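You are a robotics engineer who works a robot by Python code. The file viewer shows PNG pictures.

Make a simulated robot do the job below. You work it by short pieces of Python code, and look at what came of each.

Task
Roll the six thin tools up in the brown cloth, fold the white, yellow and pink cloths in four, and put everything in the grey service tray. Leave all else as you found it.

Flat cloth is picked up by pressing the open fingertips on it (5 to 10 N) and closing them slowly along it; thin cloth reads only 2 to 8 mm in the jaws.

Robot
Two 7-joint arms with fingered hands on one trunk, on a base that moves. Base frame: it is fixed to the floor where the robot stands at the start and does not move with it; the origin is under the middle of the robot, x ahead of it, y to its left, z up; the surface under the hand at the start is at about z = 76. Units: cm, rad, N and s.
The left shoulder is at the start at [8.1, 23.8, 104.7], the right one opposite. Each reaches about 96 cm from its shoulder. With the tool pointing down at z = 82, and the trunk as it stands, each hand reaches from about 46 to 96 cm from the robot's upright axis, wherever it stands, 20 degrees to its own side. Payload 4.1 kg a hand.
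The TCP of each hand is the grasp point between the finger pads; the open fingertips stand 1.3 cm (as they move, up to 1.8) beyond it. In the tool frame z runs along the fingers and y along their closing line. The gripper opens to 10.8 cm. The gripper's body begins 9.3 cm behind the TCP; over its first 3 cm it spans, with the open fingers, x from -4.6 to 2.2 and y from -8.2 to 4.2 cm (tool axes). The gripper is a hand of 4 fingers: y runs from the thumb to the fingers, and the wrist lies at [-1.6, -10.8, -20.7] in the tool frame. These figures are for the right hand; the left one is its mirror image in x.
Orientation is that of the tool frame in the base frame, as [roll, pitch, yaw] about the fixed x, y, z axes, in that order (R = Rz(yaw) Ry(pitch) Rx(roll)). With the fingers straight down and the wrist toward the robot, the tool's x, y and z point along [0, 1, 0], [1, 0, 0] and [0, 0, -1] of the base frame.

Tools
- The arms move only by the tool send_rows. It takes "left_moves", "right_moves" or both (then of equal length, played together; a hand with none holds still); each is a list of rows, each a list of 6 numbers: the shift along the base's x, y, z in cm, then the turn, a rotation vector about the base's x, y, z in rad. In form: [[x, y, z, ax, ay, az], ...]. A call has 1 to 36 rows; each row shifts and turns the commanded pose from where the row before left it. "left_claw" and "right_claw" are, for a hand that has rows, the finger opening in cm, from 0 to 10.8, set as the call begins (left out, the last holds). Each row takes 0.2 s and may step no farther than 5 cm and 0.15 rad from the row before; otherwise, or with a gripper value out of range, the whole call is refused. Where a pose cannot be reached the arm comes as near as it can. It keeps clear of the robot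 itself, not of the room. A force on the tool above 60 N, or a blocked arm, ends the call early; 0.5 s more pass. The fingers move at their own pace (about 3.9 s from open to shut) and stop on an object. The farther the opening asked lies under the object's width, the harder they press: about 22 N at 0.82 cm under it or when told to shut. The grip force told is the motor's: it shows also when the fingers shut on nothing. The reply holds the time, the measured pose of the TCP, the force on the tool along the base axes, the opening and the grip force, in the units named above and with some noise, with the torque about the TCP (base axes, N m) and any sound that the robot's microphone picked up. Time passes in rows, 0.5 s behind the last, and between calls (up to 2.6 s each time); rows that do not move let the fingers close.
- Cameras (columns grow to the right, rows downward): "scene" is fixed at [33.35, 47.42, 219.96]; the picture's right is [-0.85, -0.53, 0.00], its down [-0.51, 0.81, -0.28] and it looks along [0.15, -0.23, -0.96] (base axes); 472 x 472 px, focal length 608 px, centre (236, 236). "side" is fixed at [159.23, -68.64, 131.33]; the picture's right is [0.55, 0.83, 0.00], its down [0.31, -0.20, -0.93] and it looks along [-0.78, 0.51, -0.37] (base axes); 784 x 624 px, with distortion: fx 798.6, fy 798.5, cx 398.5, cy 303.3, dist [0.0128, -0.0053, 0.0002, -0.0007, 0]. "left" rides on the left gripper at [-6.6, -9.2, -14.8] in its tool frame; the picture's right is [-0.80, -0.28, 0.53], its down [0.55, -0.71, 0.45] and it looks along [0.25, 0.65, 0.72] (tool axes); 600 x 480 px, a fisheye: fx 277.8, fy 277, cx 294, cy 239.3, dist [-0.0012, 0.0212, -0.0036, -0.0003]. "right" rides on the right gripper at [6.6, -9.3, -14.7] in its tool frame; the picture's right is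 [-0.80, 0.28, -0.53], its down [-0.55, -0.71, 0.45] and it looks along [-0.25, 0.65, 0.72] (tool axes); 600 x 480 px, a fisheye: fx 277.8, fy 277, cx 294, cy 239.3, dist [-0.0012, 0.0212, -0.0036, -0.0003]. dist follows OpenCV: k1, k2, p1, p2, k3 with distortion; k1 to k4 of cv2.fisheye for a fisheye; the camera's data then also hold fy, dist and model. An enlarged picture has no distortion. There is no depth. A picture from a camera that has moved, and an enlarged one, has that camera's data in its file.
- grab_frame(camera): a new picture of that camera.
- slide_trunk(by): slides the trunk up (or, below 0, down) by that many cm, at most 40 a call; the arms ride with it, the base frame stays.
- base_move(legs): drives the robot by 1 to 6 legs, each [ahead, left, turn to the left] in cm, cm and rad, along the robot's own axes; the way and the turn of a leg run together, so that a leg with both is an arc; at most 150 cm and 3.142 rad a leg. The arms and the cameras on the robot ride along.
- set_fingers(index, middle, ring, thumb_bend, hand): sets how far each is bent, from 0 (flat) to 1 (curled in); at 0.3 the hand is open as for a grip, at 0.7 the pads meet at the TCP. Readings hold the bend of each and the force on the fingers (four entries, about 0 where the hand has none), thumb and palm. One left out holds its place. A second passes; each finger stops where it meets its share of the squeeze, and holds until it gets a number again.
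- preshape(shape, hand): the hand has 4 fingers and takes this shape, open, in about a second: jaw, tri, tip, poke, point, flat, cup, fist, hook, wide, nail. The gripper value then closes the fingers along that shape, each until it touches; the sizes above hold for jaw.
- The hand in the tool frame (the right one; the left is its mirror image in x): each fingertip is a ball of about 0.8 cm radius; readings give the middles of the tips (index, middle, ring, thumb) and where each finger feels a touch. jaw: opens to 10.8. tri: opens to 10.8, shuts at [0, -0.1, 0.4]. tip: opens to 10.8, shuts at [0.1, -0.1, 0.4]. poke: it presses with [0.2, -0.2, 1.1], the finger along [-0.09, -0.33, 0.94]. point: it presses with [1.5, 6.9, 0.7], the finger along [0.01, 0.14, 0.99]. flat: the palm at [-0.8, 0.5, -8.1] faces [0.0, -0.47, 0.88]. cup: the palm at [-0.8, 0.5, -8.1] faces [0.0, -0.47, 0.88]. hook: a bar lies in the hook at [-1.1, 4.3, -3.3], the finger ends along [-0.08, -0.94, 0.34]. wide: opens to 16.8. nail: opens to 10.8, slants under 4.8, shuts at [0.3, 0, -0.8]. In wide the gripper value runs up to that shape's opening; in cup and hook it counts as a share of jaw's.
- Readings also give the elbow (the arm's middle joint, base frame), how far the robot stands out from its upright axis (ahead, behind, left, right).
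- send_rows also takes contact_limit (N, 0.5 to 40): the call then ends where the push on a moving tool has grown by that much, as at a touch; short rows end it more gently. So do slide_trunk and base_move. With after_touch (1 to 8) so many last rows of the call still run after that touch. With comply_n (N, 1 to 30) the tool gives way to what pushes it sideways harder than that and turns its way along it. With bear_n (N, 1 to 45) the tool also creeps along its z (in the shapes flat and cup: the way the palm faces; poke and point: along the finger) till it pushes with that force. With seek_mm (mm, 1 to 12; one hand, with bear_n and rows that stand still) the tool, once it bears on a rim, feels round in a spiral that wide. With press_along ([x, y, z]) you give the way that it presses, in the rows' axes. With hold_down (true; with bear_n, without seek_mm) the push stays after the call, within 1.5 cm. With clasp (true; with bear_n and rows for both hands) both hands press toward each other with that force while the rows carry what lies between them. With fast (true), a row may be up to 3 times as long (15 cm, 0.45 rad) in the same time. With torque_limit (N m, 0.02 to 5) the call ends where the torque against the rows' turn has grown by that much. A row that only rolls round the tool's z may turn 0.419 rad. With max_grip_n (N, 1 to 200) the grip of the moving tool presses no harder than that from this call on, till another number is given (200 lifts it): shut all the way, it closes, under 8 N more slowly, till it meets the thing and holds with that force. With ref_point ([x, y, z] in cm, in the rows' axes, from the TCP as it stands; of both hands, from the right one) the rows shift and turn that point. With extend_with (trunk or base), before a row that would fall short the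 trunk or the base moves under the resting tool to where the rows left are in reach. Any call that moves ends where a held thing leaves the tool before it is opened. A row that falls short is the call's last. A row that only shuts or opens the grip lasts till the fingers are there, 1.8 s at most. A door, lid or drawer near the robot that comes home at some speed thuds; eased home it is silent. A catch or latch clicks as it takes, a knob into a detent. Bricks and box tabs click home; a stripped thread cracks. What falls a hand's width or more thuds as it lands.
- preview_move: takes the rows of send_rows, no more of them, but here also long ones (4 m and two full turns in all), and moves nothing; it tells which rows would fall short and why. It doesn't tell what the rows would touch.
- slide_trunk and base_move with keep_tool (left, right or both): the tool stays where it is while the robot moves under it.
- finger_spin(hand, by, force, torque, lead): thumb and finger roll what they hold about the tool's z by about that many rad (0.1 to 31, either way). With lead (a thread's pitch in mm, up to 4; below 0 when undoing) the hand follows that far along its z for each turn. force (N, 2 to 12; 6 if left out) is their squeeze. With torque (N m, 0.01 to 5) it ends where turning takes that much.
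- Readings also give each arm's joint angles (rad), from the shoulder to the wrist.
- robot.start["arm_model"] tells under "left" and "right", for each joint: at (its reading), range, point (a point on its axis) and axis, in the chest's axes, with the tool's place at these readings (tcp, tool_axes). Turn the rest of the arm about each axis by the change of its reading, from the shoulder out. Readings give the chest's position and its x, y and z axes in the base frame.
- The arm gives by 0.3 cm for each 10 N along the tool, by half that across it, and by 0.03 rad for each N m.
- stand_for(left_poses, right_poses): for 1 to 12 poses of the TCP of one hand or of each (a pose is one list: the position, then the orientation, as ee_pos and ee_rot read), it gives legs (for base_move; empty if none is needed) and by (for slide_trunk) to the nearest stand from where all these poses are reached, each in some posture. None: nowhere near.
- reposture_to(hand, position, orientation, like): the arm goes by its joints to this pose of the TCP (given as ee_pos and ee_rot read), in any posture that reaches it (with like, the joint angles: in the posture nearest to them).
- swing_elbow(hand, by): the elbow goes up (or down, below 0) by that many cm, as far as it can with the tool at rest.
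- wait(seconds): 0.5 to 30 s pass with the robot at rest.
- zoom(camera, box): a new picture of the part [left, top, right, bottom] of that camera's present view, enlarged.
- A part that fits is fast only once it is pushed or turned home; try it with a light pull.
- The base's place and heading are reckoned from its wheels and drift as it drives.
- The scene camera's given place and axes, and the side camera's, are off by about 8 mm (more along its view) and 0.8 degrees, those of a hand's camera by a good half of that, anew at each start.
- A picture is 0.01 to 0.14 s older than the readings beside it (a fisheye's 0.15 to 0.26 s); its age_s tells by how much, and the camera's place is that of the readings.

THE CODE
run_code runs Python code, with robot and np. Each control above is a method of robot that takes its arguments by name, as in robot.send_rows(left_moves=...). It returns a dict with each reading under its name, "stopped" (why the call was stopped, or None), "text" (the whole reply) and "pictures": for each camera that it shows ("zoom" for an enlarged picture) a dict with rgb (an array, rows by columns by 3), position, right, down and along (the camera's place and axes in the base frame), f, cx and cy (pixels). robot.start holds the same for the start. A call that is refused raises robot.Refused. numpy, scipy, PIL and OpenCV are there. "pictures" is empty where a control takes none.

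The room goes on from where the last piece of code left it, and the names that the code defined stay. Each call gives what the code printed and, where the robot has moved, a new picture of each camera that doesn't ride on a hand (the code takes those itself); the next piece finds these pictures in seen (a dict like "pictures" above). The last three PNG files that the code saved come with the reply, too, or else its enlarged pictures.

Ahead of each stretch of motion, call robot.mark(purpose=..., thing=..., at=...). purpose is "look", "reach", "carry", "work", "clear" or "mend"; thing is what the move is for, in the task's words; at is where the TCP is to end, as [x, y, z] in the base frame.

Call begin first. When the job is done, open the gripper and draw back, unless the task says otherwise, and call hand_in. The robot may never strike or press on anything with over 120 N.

Request:
begin()

```text
The code runs in /workdir/runs/start0.
t: 0.0
left_ee_pos: [53.67, 33.73, 91.12]
left_ee_rot: [-3.141, 0.0, 1.573]
left_wrist_force: [0.0, 0.0, 0.0]
left_torque: [0.0, 0.0, 0.0]
left_finger_gap: 10.77
left_grasp_force: 0.0
left_shape: jaw
left_bend: [0.3, 0.3, 0.3, 0.3]
left_finger forces: [0.1, 0.1, 0.0, 0.1, 0.1, 0.0]
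left_fingertips: [[-0.84, 6.06, 0.37], [0.98, 6.2, 0.44], [2.86, 6.16, 0.0], [0.66, -6.19, 0.25]]
left_joint angles: [0.522, 1.031, -0.101, 2.421, 0.976, -1.845, 0.902]
left_elbow: [25.1, 54.9, 89.9]
right_ee_pos: [66.53, -21.77, 98.32]
right_ee_rot: [-3.138, 0.0, 1.569]
right_wrist_force: [0.0, 0.0, 0.0]
right_torque: [0.0, 0.0, 0.0]
right_finger_gap: 10.79
right_grasp_force: 0.0
right_shape: jaw
right_bend: [0.3, 0.3, 0.3, 0.3]
right_finger forces: [0.0, 0.0, 0.1, 0.0, 0.0, 0.0]
right_fingertips: [[0.97, 6.18, 0.44], [-0.99, 6.19, 0.33], [-2.88, 6.19, 0.06], [-0.74, -6.04, 0.26]]
right_joint angles: [1.381, 1.124, -0.874, 1.67, -1.92, 1.473, -2.327]
right_elbow: [36.8, -49.6, 110.7]
trunk travel left (down, up): [-55.0, 39.0]
robot x, y, heading: [0.23, 0.05, 0.003]
stands out: [75.0, 29.0, 63.0, 57.0]
chest position: [0.41, 0.03, 104.34]
chest axes: [[1.0, -0.0001, -0.0039], [0.0001, 1.0, -0.0003], [0.0039, 0.0003, 1.0]]
at 0 s; pictures: scene, side
```

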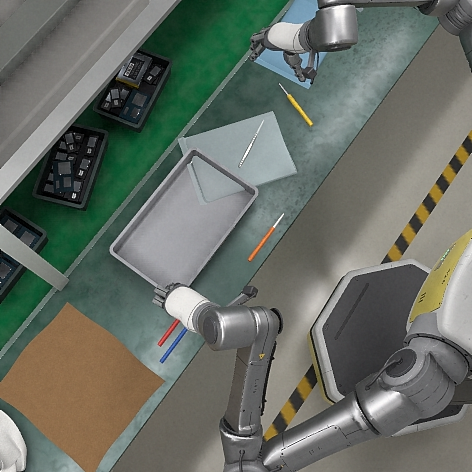

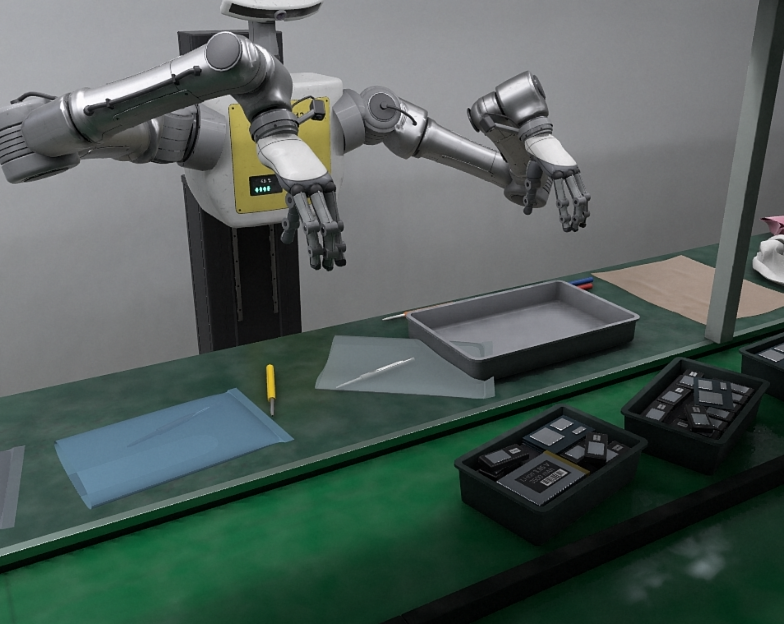

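```python
from PIL import Image
import cv2, json
print(robot.start.keys())
for k,v in robot.start['pictures'].items():
    print(k,{kk:(vv if kk!='rgb' else vv.shape) for kk,vv in v.items()})
print(json.dumps(robot.start['arm_model'])[:3000])
def save(p,name,scale=1):
    im=Image.fromarray(np.asarray(p['rgb'] if isinstance(p,dict) else p).astype(np.uint8))
    if scale!=1: im=im.resize((int(im.width*scale),int(im.height*scale)),Image.LANCZOS)
    im.save(name)
r=robot.zoom(camera='scene',box=[0,236,236,472]); z1=r['pictures']['zoom']; save(z1,'z1.png')
print({kk:(vv if kk!='rgb' else vv.shape) for kk,vv in z1.items()})
r=robot.zoom(camera='scene',box=[140,0,376,236]); z2=r['pictures']['zoom']; save(z2,'z2.png')
r=robot.zoom(camera='side',box=[544,160,784,400]); z3=r['pictures']['zoom']; save(z3,'z3.png')
```

```text
dict_keys(['stopped', 'text', 't', 'left_ee_pos', 'left_ee_rot', 'left_wrist_force', 'left_torque', 'left_finger_gap', 'left_grasp_force', 'left_shape', 'left_bend', 'left_finger forces', 'left_fingertips', 'left_joint angles', 'left_elbow', 'right_ee_pos', 'right_ee_rot', 'right_wrist_force', 'right_torque', 'right_finger_gap', 'right_grasp_force', 'right_shape', 'right_bend', 'right_finger forces', 'right_fingertips', 'right_joint angles', 'right_elbow', 'trunk travel left (down, up)', 'robot x, y, heading', 'stands out', 'chest position', 'chest axes', 'pictures', 'arm_model'])
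scene {'position': array([ 33.35,  47.42, 219.96]), 'right': array([-0.8455, -0.5339,  0.    ]), 'down': array([-0.5132,  0.8127, -0.2759]), 'along': array([ 0.1473, -0.2333, -0.9612]), 'f': 608.5, 'cx': 236.0, 'cy': 236.0, 'age_s': 0.044, 'rgb': (472, 472, 3)}
right {'position': array([ 57.37, -15.14, 113.09]), 'right': array([ 0.2826, -0.7985,  0.5314]), 'down': array([-0.7076, -0.5476, -0.4466]), 'along': array([ 0.6477, -0.2498, -0.7198]), 'f': 277.8, 'cx': 294.0, 'cy': 239.3, 'fy': 277.0, 'dist': array([-0.0012,  0.0212, -0.0036, -0.0003]), 'model': 'fisheye', 'age_s': 0.231, 'rgb': (480, 600, 3)}
left {'position': array([ 44.43,  27.23, 105.93]), 'right': array([-0.2822, -0.7971, -0.5339]), 'down': array([-0.7059,  0.5494, -0.4471]), 'along': array([ 0.6496,  0.2508, -0.7177]), 'f': 277.8, 'cx': 294.0, 'cy': 239.3, 'fy': 277.0, 'dist': array([-0.0012,  0.0212, -0.0036, -0.0003]), 'model': 'fisheye', 'age_s': 0.225, 'rgb': (480, 600, 3)}
side {'position': array([159.23, -68.64, 131.33]), 'right': array([0.551 , 0.8345, 0.    ]), 'down': array([ 0.3086, -0.2038, -0.9291]), 'along': array([-0.7753,  0.5119, -0.3698]), 'f': 798.6, 'cx': 398.5, 'cy': 303.3, 'fy': 798.5, 'dist': array([ 0.0128, -0.0053,  0.0002, -0.0007,  0.    ]), 'model': 'radial', 'age_s': 0.036, 'rgb': (624, 784, 3)}
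{"left": {"at": [0.5222, 1.03166, -0.10193, 2.42042, 0.97616, -1.84481, 0.90268], "range": [[-1.15192, 2.96706], [-0.40143, 2.56563], [-2.56563, 2.56563], [0.03491, 2.51327], [-2.86234, 2.86234], [-2.00713, 2.00713], [-3.00197, 3.00197]], "point": [[6.59, 16.53, 0.06], [7.68, 23.81, 0.35], [11.96, 33.33, -4.44], [24.77, 54.91, -14.36], [30.95, 48.17, -8.19], [41.98, 35.25, 7.86], [45.32, 35.26, 3.49]], "axis": [[0.0012, -0.9552, -0.2958], [0.8648, -0.1476, 0.4799], [-0.3728, -0.829, 0.4169], [0.2466, -0.5216, -0.8168], [-0.3107, 0.7557, -0.5765], [-0.6222, -0.6202, -0.4777], [-0.6077, -0.0021, 0.7942]], "slides": [false, false, false, false, false, false, false], "tcp": [52.96, 33.68, -12.76], "tool_axes": [[-0.002, 1.0, 0.0011], [1.0, 0.002, 0.0073], [0.0073, 0.0011, -1.0]]}, "right": {"at": [1.37968, 1.12347, -0.87511, 1.6708, -1.91899, 1.47341, -2.32722], "range": [[-1.15192, 2.96706], [-0.40143, 2.56563], [-2.56563, 2.56563], [0.03491, 2.51327], [-2.86234, 2.86234], [-2.00713, 2.00713], [-3.00197, 3.00197]], "point": [[6.59, -16.6, 0.05], [8.72, -23.44, 1.74], [16.38, -31.93, 2.84], [36.38, -49.67, 6.51], [45.06, -44.15, 10.47], [54.83, -23.44, 15.15], [58.16, -23.44, 10.77]], "axis": [[-0.0011, -0.9554, 0.2952], [-0.1862, -0.2898, -0.9388], [0.6669, -0.7389, 0.0958], [-0.3195, -0.1674, 0.9327], [0.6032, 0.7232, 0.3364], [-0.5779, 0.687, -0.4405], [0.6057, -0.0007, -0.7957]], "slides": [false, false, false, false, false, false, false], "tcp": [65.76, -21.83, -5.49], "tool_axes": [[0.0011, 1.0, 0.0], [1.0, -0.0011, 0.0049], [0.0049, 0.0, -1.0]]}}
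{'position': array([ 33.35,  47.42, 219.96]), 'right': array([-0.8455, -0.5339,  0.    ]), 'down': array([-0.5132,  0.8127, -0.2759]), 'along': array([ 0.1473, -0.2333, -0.9612]), 'f': 1217.0, 'cx': 472.0, 'cy': 0.0, 'age_s': 0.044, 'rgb': (472, 472, 3)}
at 0 s; pictures: z1.png, z2.png, z3.png
```

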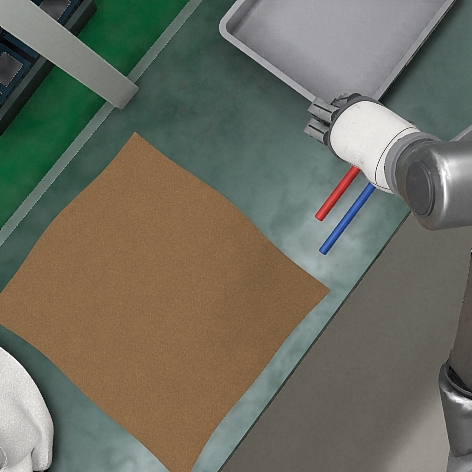

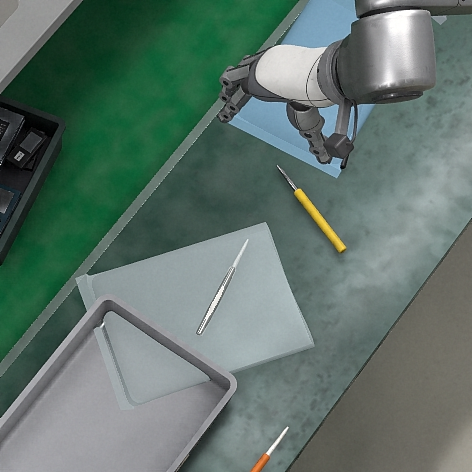

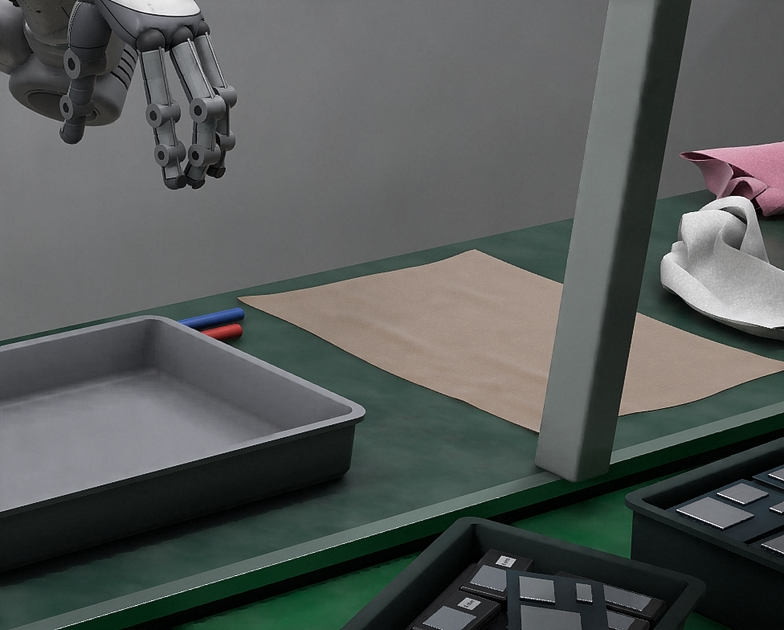

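```python
L=robot.grab_frame(camera='left')['pictures']['left']; save(L,'l.png',1.6)
R=robot.grab_frame(camera='right')['pictures']['right']; save(R,'r.png',1.6)
r=robot.zoom(camera='side',box=[0,320,320,576]); z3=r['pictures']['zoom']; save(z3,'z3.png')
```

```text
at 0 s; pictures: l.png, r.png, z3.png
```

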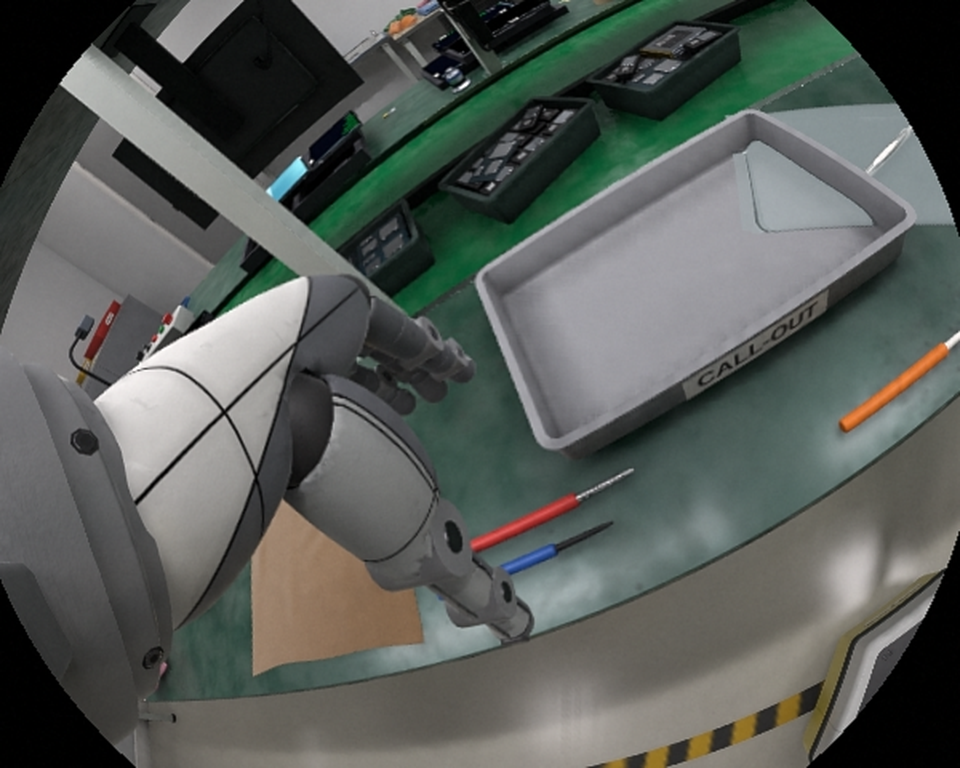

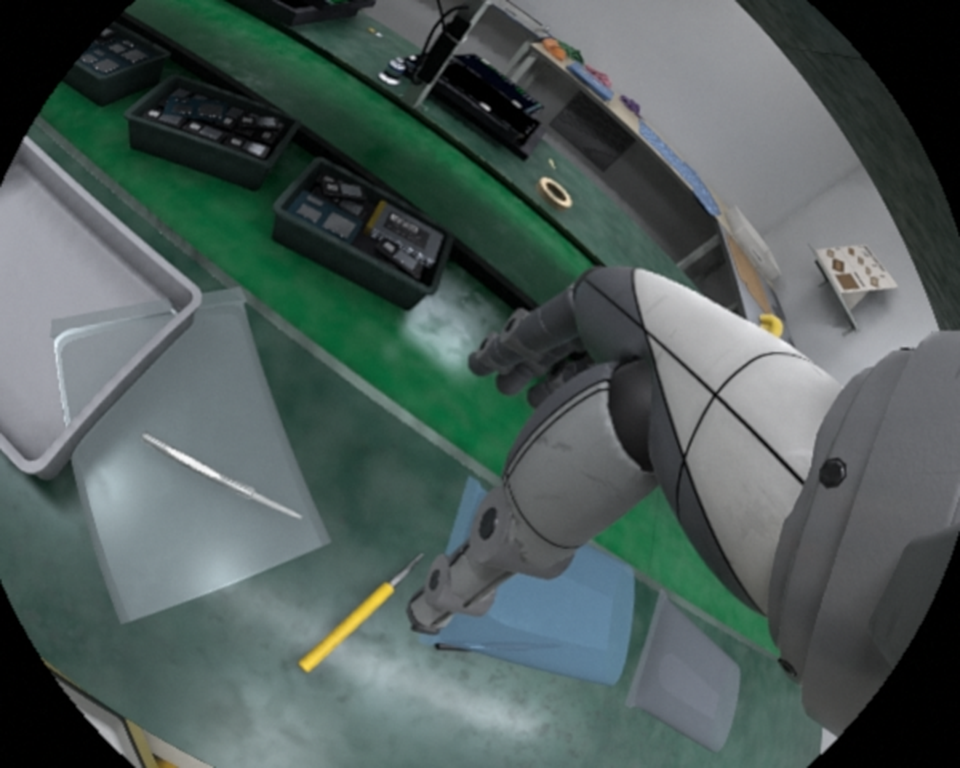

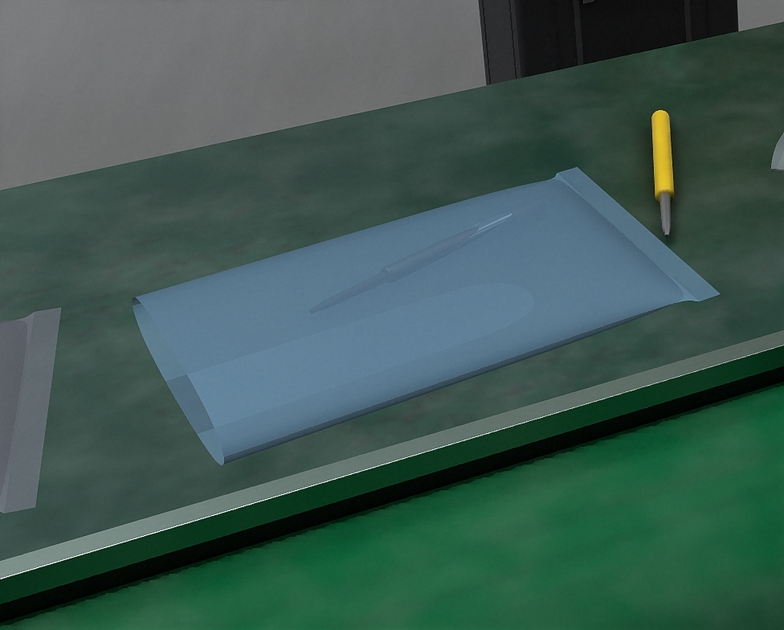

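```python
from PIL import ImageDraw
from scipy.spatial.transform import Rotation as Rot
def proj(p,P):
    P=np.asarray(P,float); d=P-np.asarray(p['position'])
    x=d@np.asarray(p['right']); y=d@np.asarray(p['down']); z=d@np.asarray(p['along'])
    f=p['f']; fy=p.get('fy',f); m=p.get('model')
    if m=='fisheye':
        r=np.hypot(x,y); th=np.arctan2(r,z); k=p['dist']
        td=th*(1+k[0]*th**2+k[1]*th**4+k[2]*th**6+k[3]*th**8)
        s=td/np.maximum(r,1e-9); u=f*x*s+p['cx']; v=fy*y*s+p['cy']
        bad=th>1.35
    else:
        bad=z<=0.1; z=np.where(bad,1,z)
        a=x/z;b=y/z
        if m=='radial':
            k1,k2,p1,p2,k3=p['dist']; r2=a*a+b*b; q=1+k1*r2+k2*r2**2+k3*r2**3
            bad=bad|(r2>1.0)
            a,b=a*q+2*p1*a*b+p2*(r2+2*a*a), b*q+p1*(r2+2*b*b)+2*p2*a*b
        u=f*a+p['cx']; v=fy*b+p['cy']
    return np.stack([np.where(bad,-1e4,u),np.where(bad,-1e4,v)],-1)
def ray(p,u,v):
    f=p['f']; fy=p.get('fy',f); m=p.get('model')
    a=(u-p['cx'])/f; b=(v-p['cy'])/fy
    if m=='fisheye':
        td=np.hypot(a,b); k=p['dist']; th=td
        for _ in range(20): th=td/(1+k[0]*th**2+k[1]*th**4+k[2]*th**6+k[3]*th**8)
        s=np.sin(th)/max(td,1e-9); d=np.array([a*s,b*s,np.cos(th)])
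    else:
        if m=='radial':
            q=cv2.undistortPoints(np.array([[[a,b]]],float),np.eye(3),np.array(p['dist']))[0,0]; a,b=q
        d=np.array([a,b,1.])
    w=d[0]*np.asarray(p['right'])+d[1]*np.asarray(p['down'])+d[2]*np.asarray(p['along'])
    return w/np.linalg.norm(w)
def hit(p,u,v,z=76.):
    w=ray(p,u,v); o=np.asarray(p['position']); return o+w*(z-o[2])/w[2]
def tri(obs):
    A=np.zeros((3,3));b=np.zeros(3)
    for p,u,v in obs:
        w=ray(p,u,v);M=np.eye(3)-np.outer(w,w);A+=M;b+=M@np.asarray(p['position'])
    X=np.linalg.solve(A,b)
    return X,[float(np.linalg.norm(np.cross(X-np.asarray(p['position']),ray(p,u,v)))) for p,u,v in obs]
def ortho(p,x0,x1,y0,y1,z=76.,s=10,grid=5,name=None,marks=None):
    # image up = +x, left = +y
    H=int((x1-x0)*s);W=int((y1-y0)*s)
    X,Y=np.meshgrid(x1-(np.arange(H)+.5)/s,y1-(np.arange(W)+.5)/s,indexing='ij')
    uv=proj(p,np.stack([X,Y,np.full_like(X,z)],-1)).astype(np.float32)
    im=cv2.remap(np.asarray(p['rgb']).astype(np.uint8),uv[...,0],uv[...,1],cv2.INTER_CUBIC)
    if not grid: 
        if name: Image.fromarray(im).save(name)
        return im
    I=Image.fromarray(im);d=ImageDraw.Draw(I,'RGBA')
    for x in np.arange(np.ceil(x0/grid)*grid,x1+.01,grid):
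        d.line([(0,(x1-x)*s),(W,(x1-x)*s)],fill=(255,255,255,50));d.text((2,(x1-x)*s-11),f'{x:g}',fill=(255,255,0,255))
    for y in np.arange(np.ceil(y0/grid)*grid,y1+.01,grid):
        d.line([((y1-y)*s,0),((y1-y)*s,H)],fill=(255,255,255,50));d.text(((y1-y)*s+2,2),f'{y:g}',fill=(0,255,255,255))
    for m in (marks or []):
        u,v=(y1-m[1])*s,(x1-m[0])*s; d.ellipse([u-3,v-3,u+3,v+3],outline=(255,0,255,255),width=2)
    if name: I.save(name)
    return np.asarray(I)
S0=robot.start['pictures']['scene']; D0=robot.start['pictures']['side']
ortho(S0,30,100,-60,110,s=8,name='a.png'); ortho(D0,30,100,-60,110,s=8,name='b.png')
a=ortho(L,30,100,-60,110,s=8); b=ortho(R,30,100,-60,110,s=8)
Image.fromarray(np.vstack([a,b])).save('c.png')
```

```text
at 0 s; pictures: a.png, b.png, c.png
```

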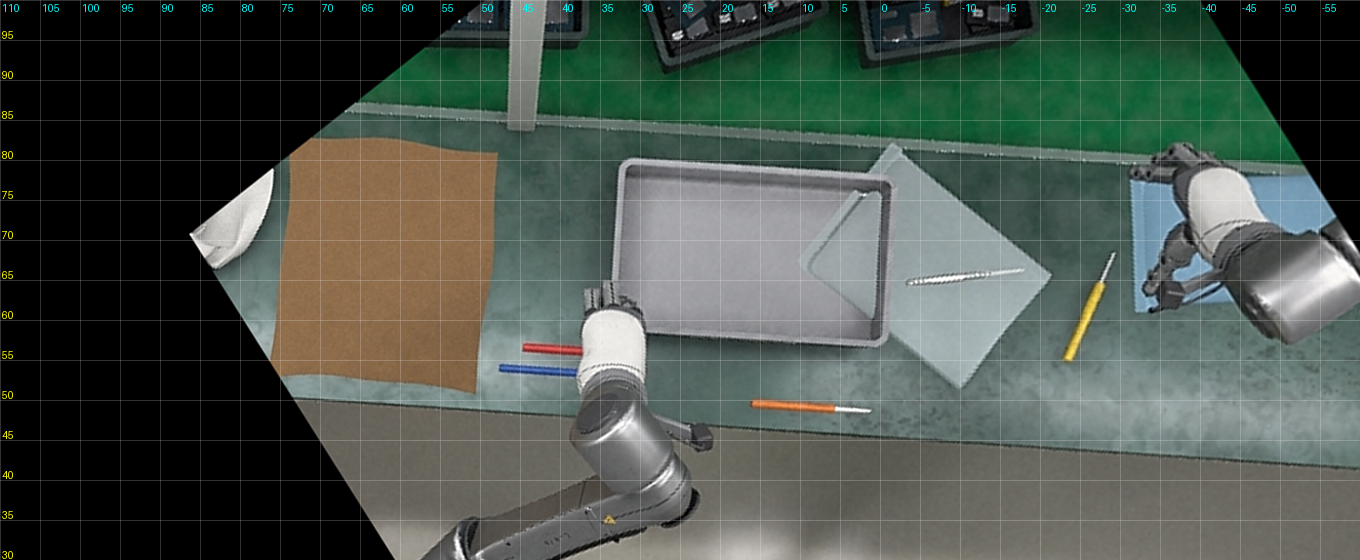

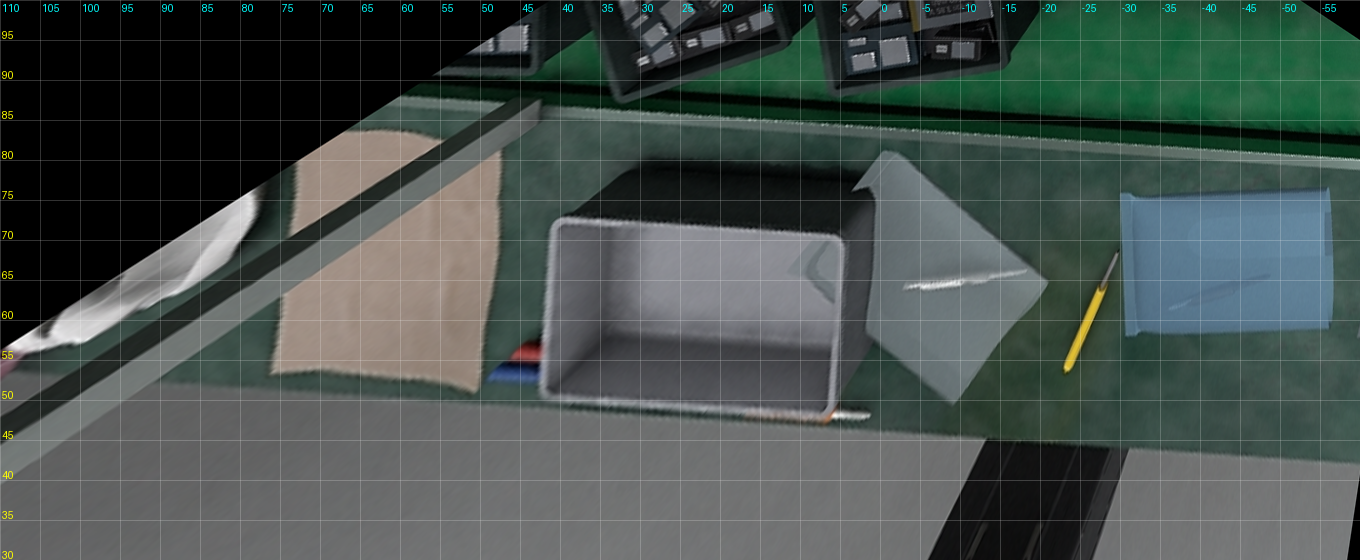

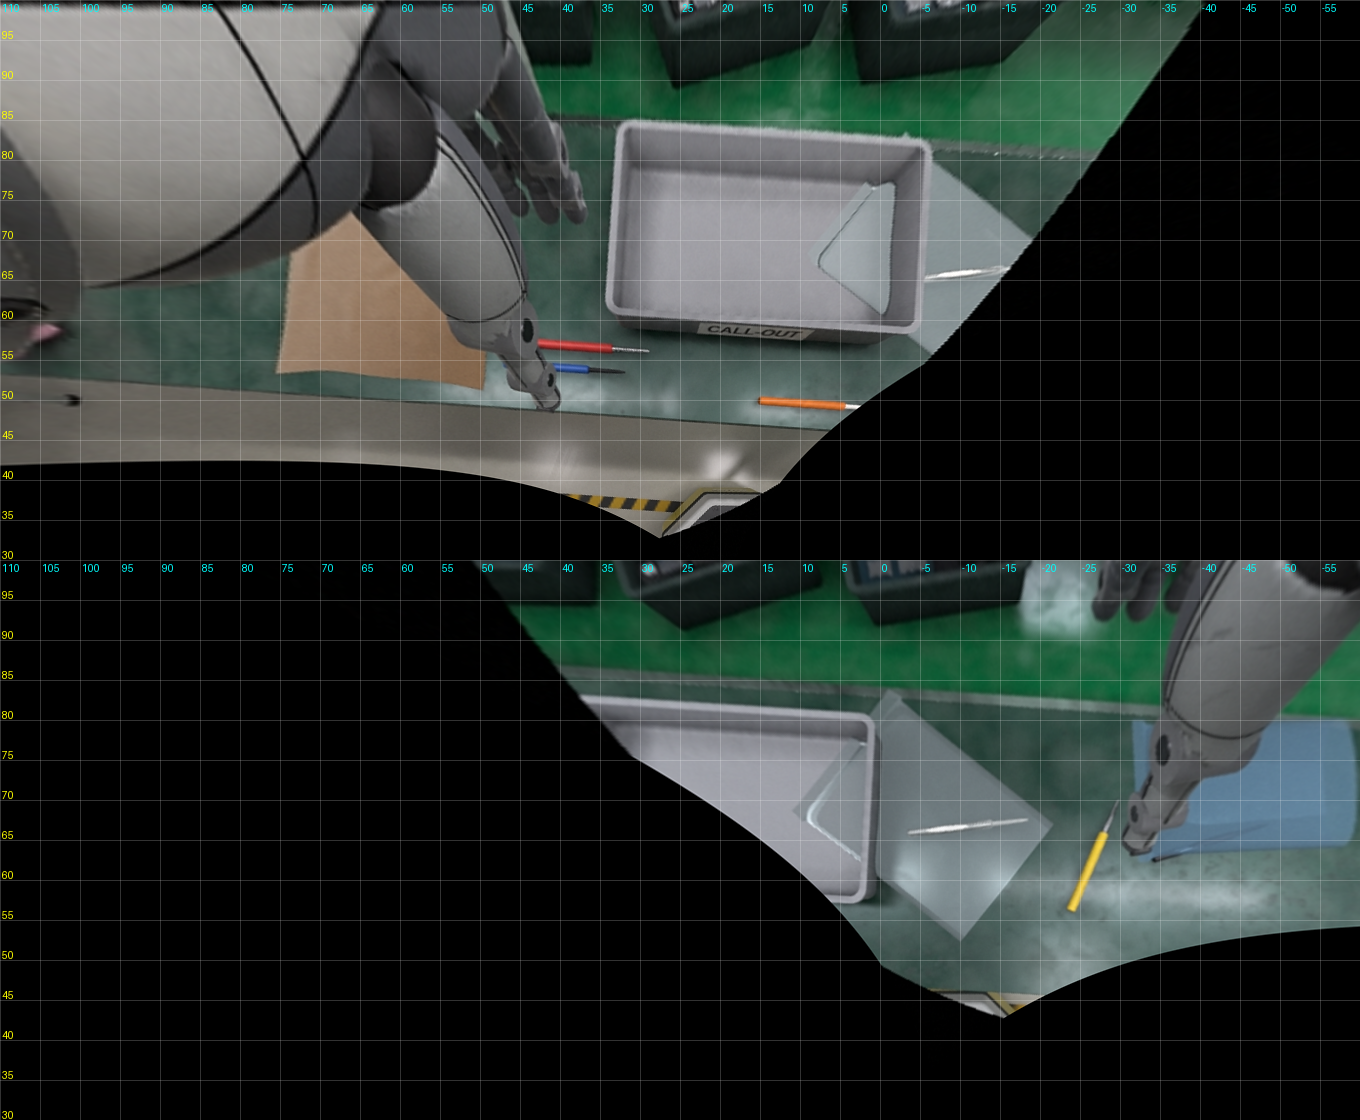

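```python
def zoom(cam,box,name=None,scale=1):
    z=robot.zoom(camera=cam,box=[int(b) for b in box])['pictures']['zoom']
    if name: save(z,name,scale)
    return z
zb=zoom('right',[240,330,400,458],'a.png',1.5)
zc=zoom('side',[310,320,450,432],'b.png')
zd=zoom('side',[684,180,784,300],'c.png')
```

```text
at 0 s; pictures: a.png, b.png, c.png
```

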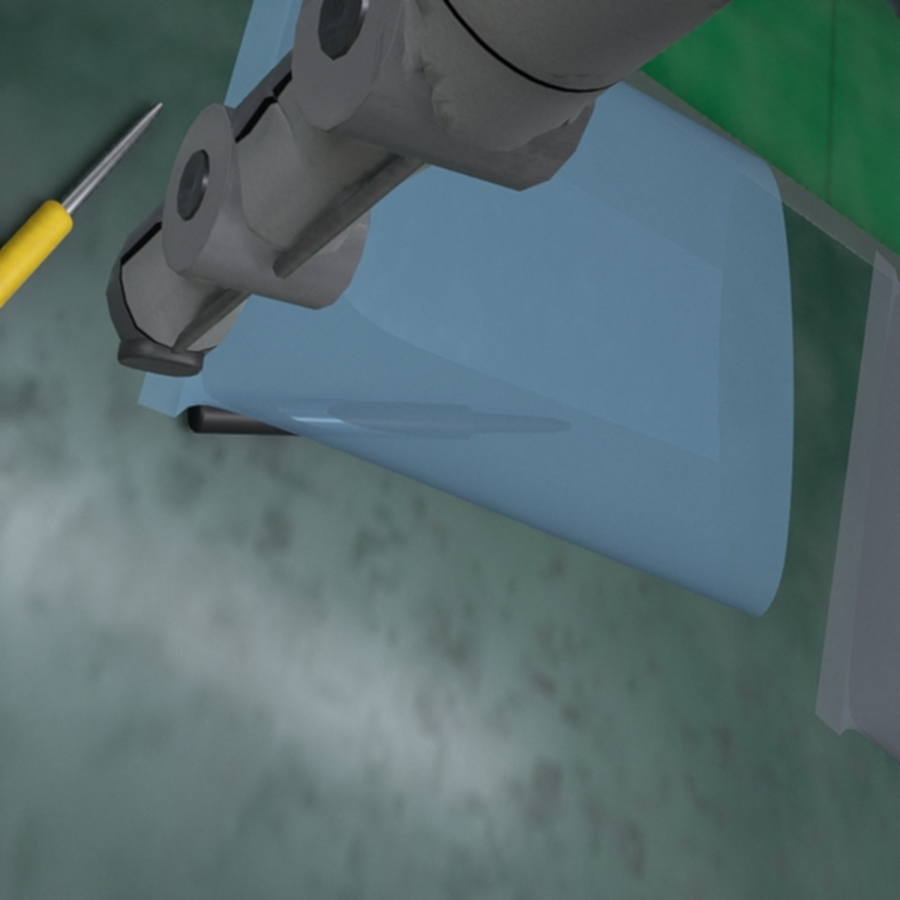

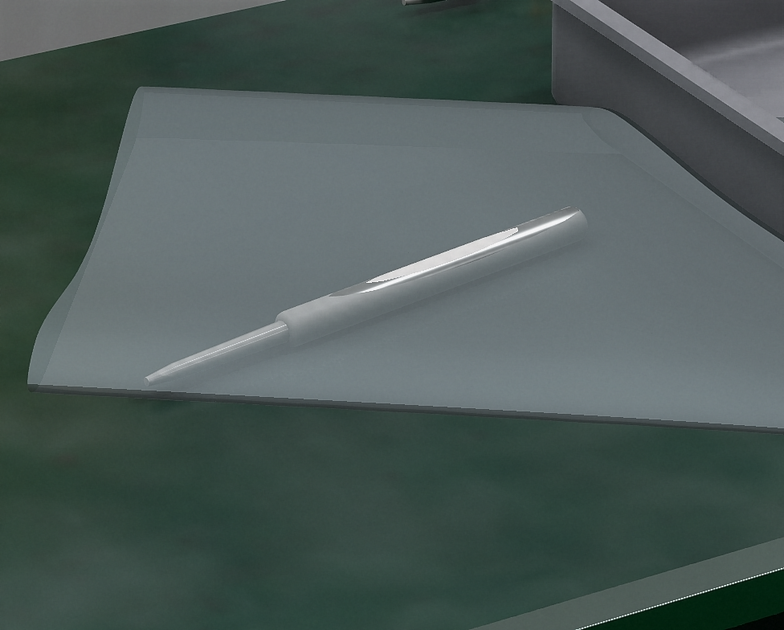

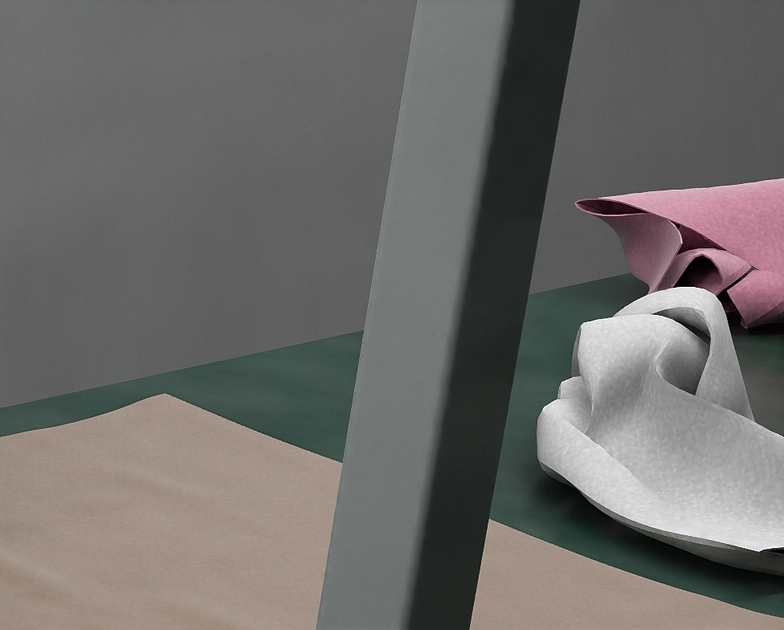

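```python
st=dict(robot.start)
def upd(r,show=True):
    global st
    for k,v in r.items():
        if k not in('pictures',): st[k]=v
    if show: brief(r)
    return r
def brief(r=None):
    r=r or st
    s=f"t={r.get('t')} stopped={r.get('stopped')}"
    for h in('left','right'):
        if h+'_ee_pos' in r:
            s+=f"\n {h[0].upper()} p={r[h+'_ee_pos']} r={r[h+'_ee_rot']} F={r[h+'_wrist_force']} gap={r[h+'_finger_gap']} g={r[h+'_grasp_force']} elb={r.get(h+'_elbow')}"
    print(s)
def pose(h): return np.array(st[h+'_ee_pos'],float), Rot.from_euler('xyz',st[h+'_ee_rot'])
R0=Rot.from_matrix(np.array([[0,1,0],[1,0,0],[0,0,-1]]).T)
def ori(yaw=0,pitch=0,roll=0):
    # degrees; yaw about base z; pitch about the (yawed) base y (+: fingers point back to the robot); roll about the (yawed) x
    return Rot.from_euler('z',yaw,degrees=True)*Rot.from_euler('y',pitch,degrees=True)*Rot.from_euler('x',roll,degrees=True)*R0
AM=robot.start['arm_model']
def fk(h,q):
    m=AM[h]; T=np.eye(4); pts=[]
    for i in range(7):
        p=np.array(m['point'][i]);a=np.array(m['axis'][i]);a=a/np.linalg.norm(a)
        pts.append((T@np.r_[p,1])[:3])
        Rm=Rot.from_rotvec(a*(q[i]-m['at'][i])).as_matrix(); M=np.eye(4);M[:3,:3]=Rm;M[:3,3]=p-Rm@p; T=T@M
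    P=(T@np.r_[m['tcp'],1])[:3]; Rm=T[:3,:3]@np.array(m['tool_axes']).T
    return P,Rm,np.array(pts)
from scipy.optimize import least_squares
def ik(h,P,Rt,chest,q0,chest_yaw=0):
    lo,hi=np.array(AM[h]['range']).T; Rc=Rot.from_euler('z',chest_yaw)
    Pc=Rc.inv().apply(np.array(P)-chest); Rtc=(Rc.inv()*Rt).as_matrix()
    def f(q):
        p,Rm,_=fk(h,q)
        return np.r_[(p-Pc),30*Rot.from_matrix(Rm@Rtc.T).as_rotvec(),0.05*((q-(lo+hi)/2)/((hi-lo)/2))**4*3]
    s=least_squares(f,np.clip(q0,lo+1e-3,hi-1e-3),bounds=(lo,hi))
    e=np.linalg.norm(s.fun[:6]); mg=np.min(np.minimum(s.x-lo,hi-s.x))
    return s.x,e,mg,Rc.apply(fk(h,s.x)[2][3])+chest
for h in('left','right'):
    p,Rm,pts=fk(h,st[h+'_joint angles']); print(h,p+st['chest position'],np.linalg.norm(pts[3]-pts[1]),np.linalg.norm(pts[5]-pts[3]))
zs=zoom('scene',[200,70,330,200],'a.png',2)
zr=zoom('right',[60,250,280,430],'b.png',1.5)
zl=zoom('left',[280,190,600,380],'c.png',1.5)
```

```text
left [53.36283776 33.69865053 91.59786548] 38.41434875081661 34.29904394465139
right [ 66.23072636 -21.82258386  98.98969975] 38.41668128852788 33.21263691926865
at 0 s; pictures: a.png, b.png, c.png
```

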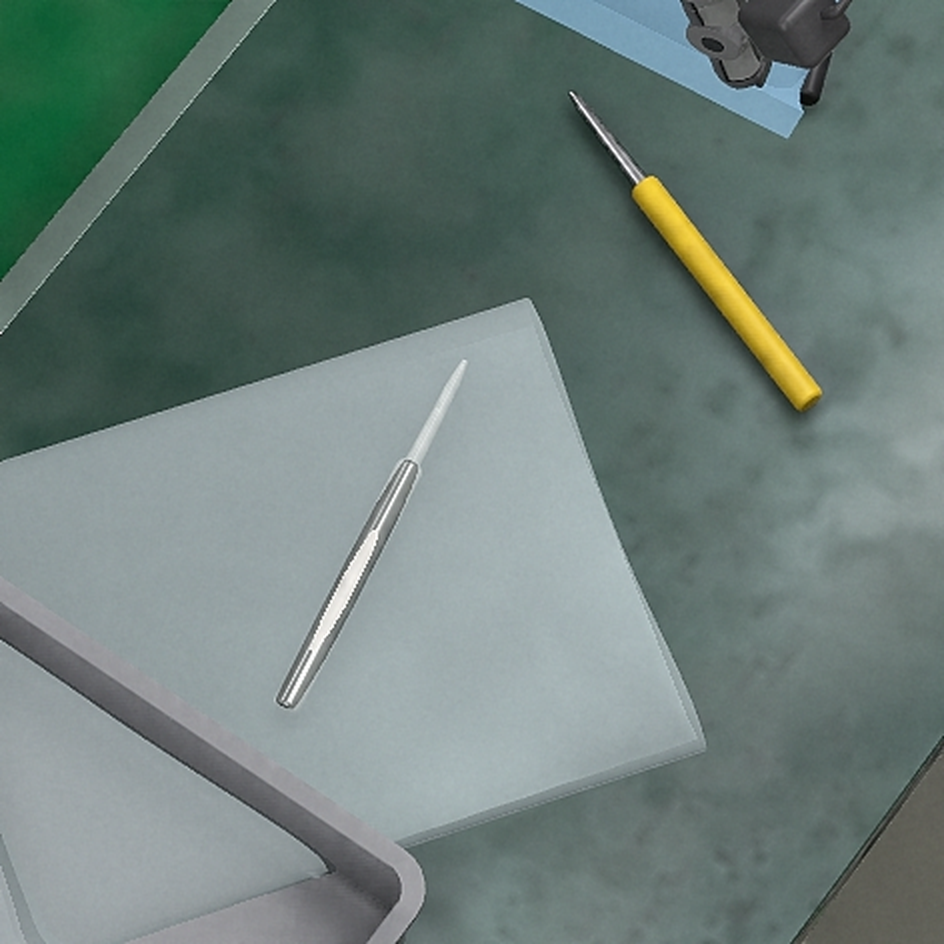

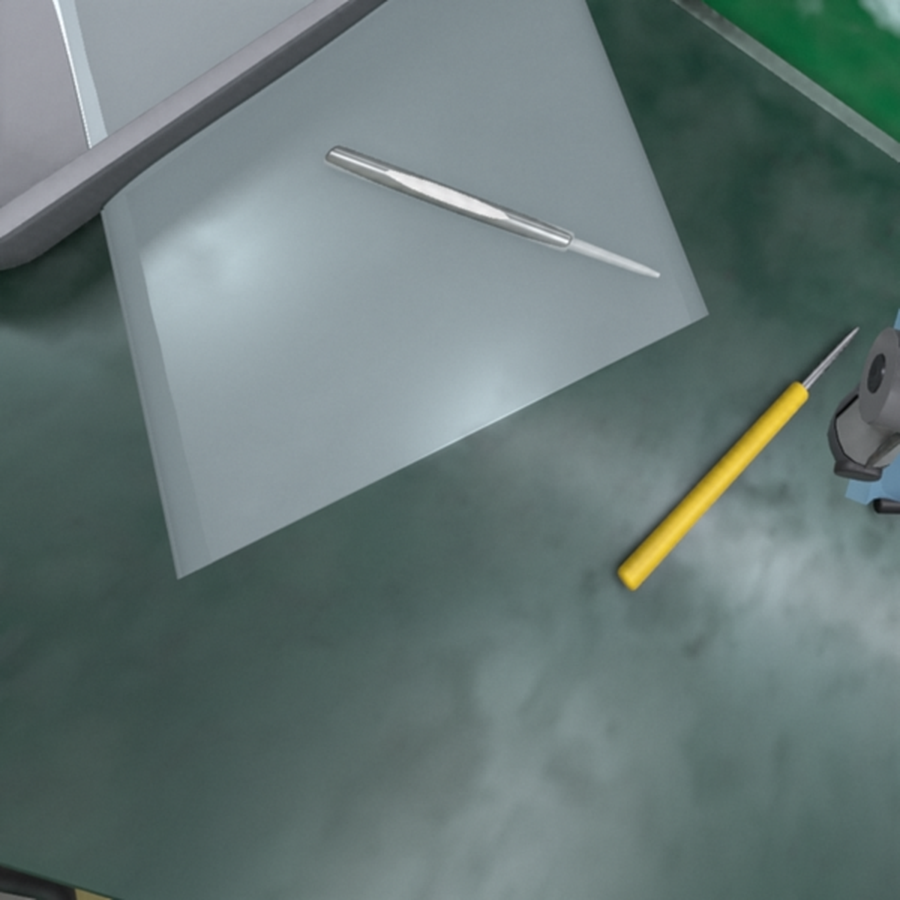

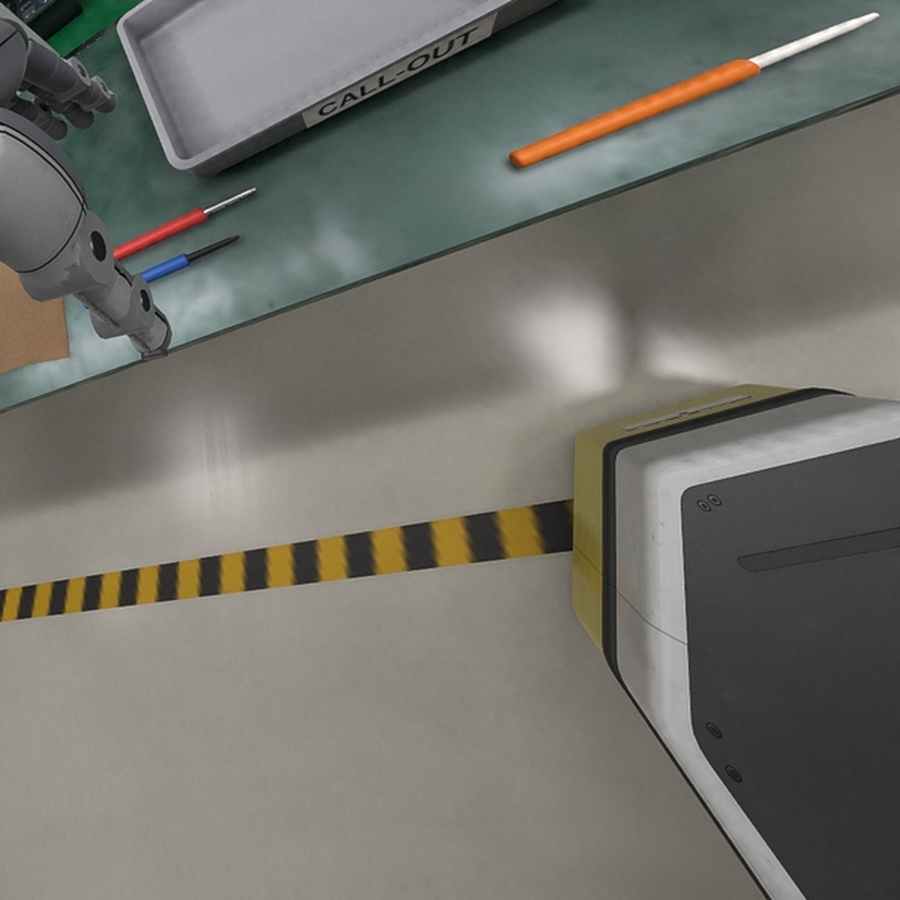

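```python
z4=zoom('side',[544,160,784,400])
def corr(p,c):
    # c: 3 shift, 3 rotvec, both in the camera's own axes
    q=dict(p); A=np.array([p['right'],p['down'],p['along']]).T
    Rm=A@Rot.from_rotvec(c[3:6]).as_matrix()
    q['position']=np.asarray(p['position'])+A@c[:3]; q['right'],q['down'],q['along']=Rm.T; return q
def wcorr(p,c):
    q=dict(p); Rm=Rot.from_rotvec(c[3:6])
    q['position']=np.asarray(p['position'])+c[:3]
    for k in('right','down','along'): q[k]=Rm.apply(np.array(p[k]))
    return q
obs=[]
def add(cam,p,sc,**kw):
    for k,(u,v) in kw.items(): obs.append((cam,p,k,u/sc,v/sc))
add('scene',zs,2,yt=(572,93),yf=(645,184),ye=(809,401),st_=(465,361),sf=(410,463),se=(286,703))
add('right',zr,1.5,yt=(858,328),yf=(801,389),ye=(626,580),st_=(660,275),sf=(572,242),se=(330,155))
add('right',zb,1.5,ke=(192,419),kf=(470,422),kt=(570,425),yt=(161,103))
add('side',zc,1,st_=(146,381),sf=(286,326),se=(582,220))
add('side',z3,1,yt=(667,236),yf=(665,195),ye=(661,115),kt=(310,311),kf=(387,273))
add('left',zl,1.5,oe=(514,160),of=(757,66),ot=(878,15),rf=(205,214),rt=(256,190),bf=(187,259),bt=(239,237),c_nr=(69,357))
add('scene',z1,1,c_nr=(330,290),c_fr=(135,132),re=(319,217),be=(323,251))
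add('scene',z2,1,ot=(288,427),of=(268,455))
add('side',z4,1,c_nr=(237,297),c_nl=(474,250),re=(241,330),be=(242,314))
add('left',L,1.6,c_nl=(254,675),oe=(843,425))
add('scene',S0,1,oe=(249.5,259.5))
add('side',D0,1,ot=(382,319.5))
names=sorted({o[2] for o in obs}); cams=['scene','side','left','right']
P0={n:np.mean([hit(o[1],o[3],o[4],76.5) for o in obs if o[2]==n],0) for n in names}
def res(x):
    C={c:x[6*i:6*i+6] for i,c in enumerate(cams)}; zt=x[24]; P=x[25:].reshape(-1,2); r=[]
    for cam,p,n,u,v in obs:
        q=wcorr(p,C[cam]); X=np.r_[P[names.index(n)],zt+(0.15 if n.startswith('c_') else 0.48)]
        w=ray(q,u,v); d=X-q['position']; r+=list((d-w*(d@w))/0.08)
    for c in cams:
        s=(0.6,0.009) if c in('scene','side') else (0.3,0.005)
        r+=list(C[c][:3]/s[0])+list(C[c][3:]/s[1])
    r.append((zt-76)/0.5)
    return np.array(r)
x0=np.r_[np.zeros(24),76,np.array([P0[n][:2] for n in names]).ravel()]
s=least_squares(res,x0); x=s.x
print('cost',s.cost,'zt',x[24])
for i,c in enumerate(cams): print(c,x[6*i:6*i+3].round(2),np.degrees(x[6*i+3:6*i+6]).round(2))
PT={n:x[25:].reshape(-1,2)[i] for i,n in enumerate(names)}
for n in names: print(n,PT[n].round(2))
CW={c:x[6*i:6*i+6].copy() for i,c in enumerate(cams)}
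```

```text
cost 19.762026369816894 zt 75.7109297677565
scene [0.11 0.08 0.42] [-0.28 -0.23  0.3 ]
side [-0.65 -0.06 -0.39] [ 0.26 -0.29  0.02]
left [ 0.32  0.07 -0.  ] [ 0.13 -0.15  0.42]
right [-0.19 -0.08  0.1 ] [-0.24  0.07 -0.09]
be [54.63 46.89]
bf [53.96 36.57]
bt [53.63 32.02]
c_fr [81.59 47.45]
c_nl [53.44 75.67]
c_nr [51.36 49.98]
ke [ 62.13 -34.51]
kf [ 65.32 -44.47]
kt [ 66.7  -48.89]
oe [50.37 15.24]
of [49.55  4.87]
ot [49.36  0.41]
re [57.26 43.96]
rf [56.47 33.61]
rt [56.18 29.06]
se [65.52 -4.02]
sf [ 66.77 -14.36]
st_ [ 67.27 -18.88]
ye [ 55.97 -24.13]
yf [ 65.47 -28.33]
yt [ 69.68 -30.16]
at 0 s; pictures: 014_zoom.png
```

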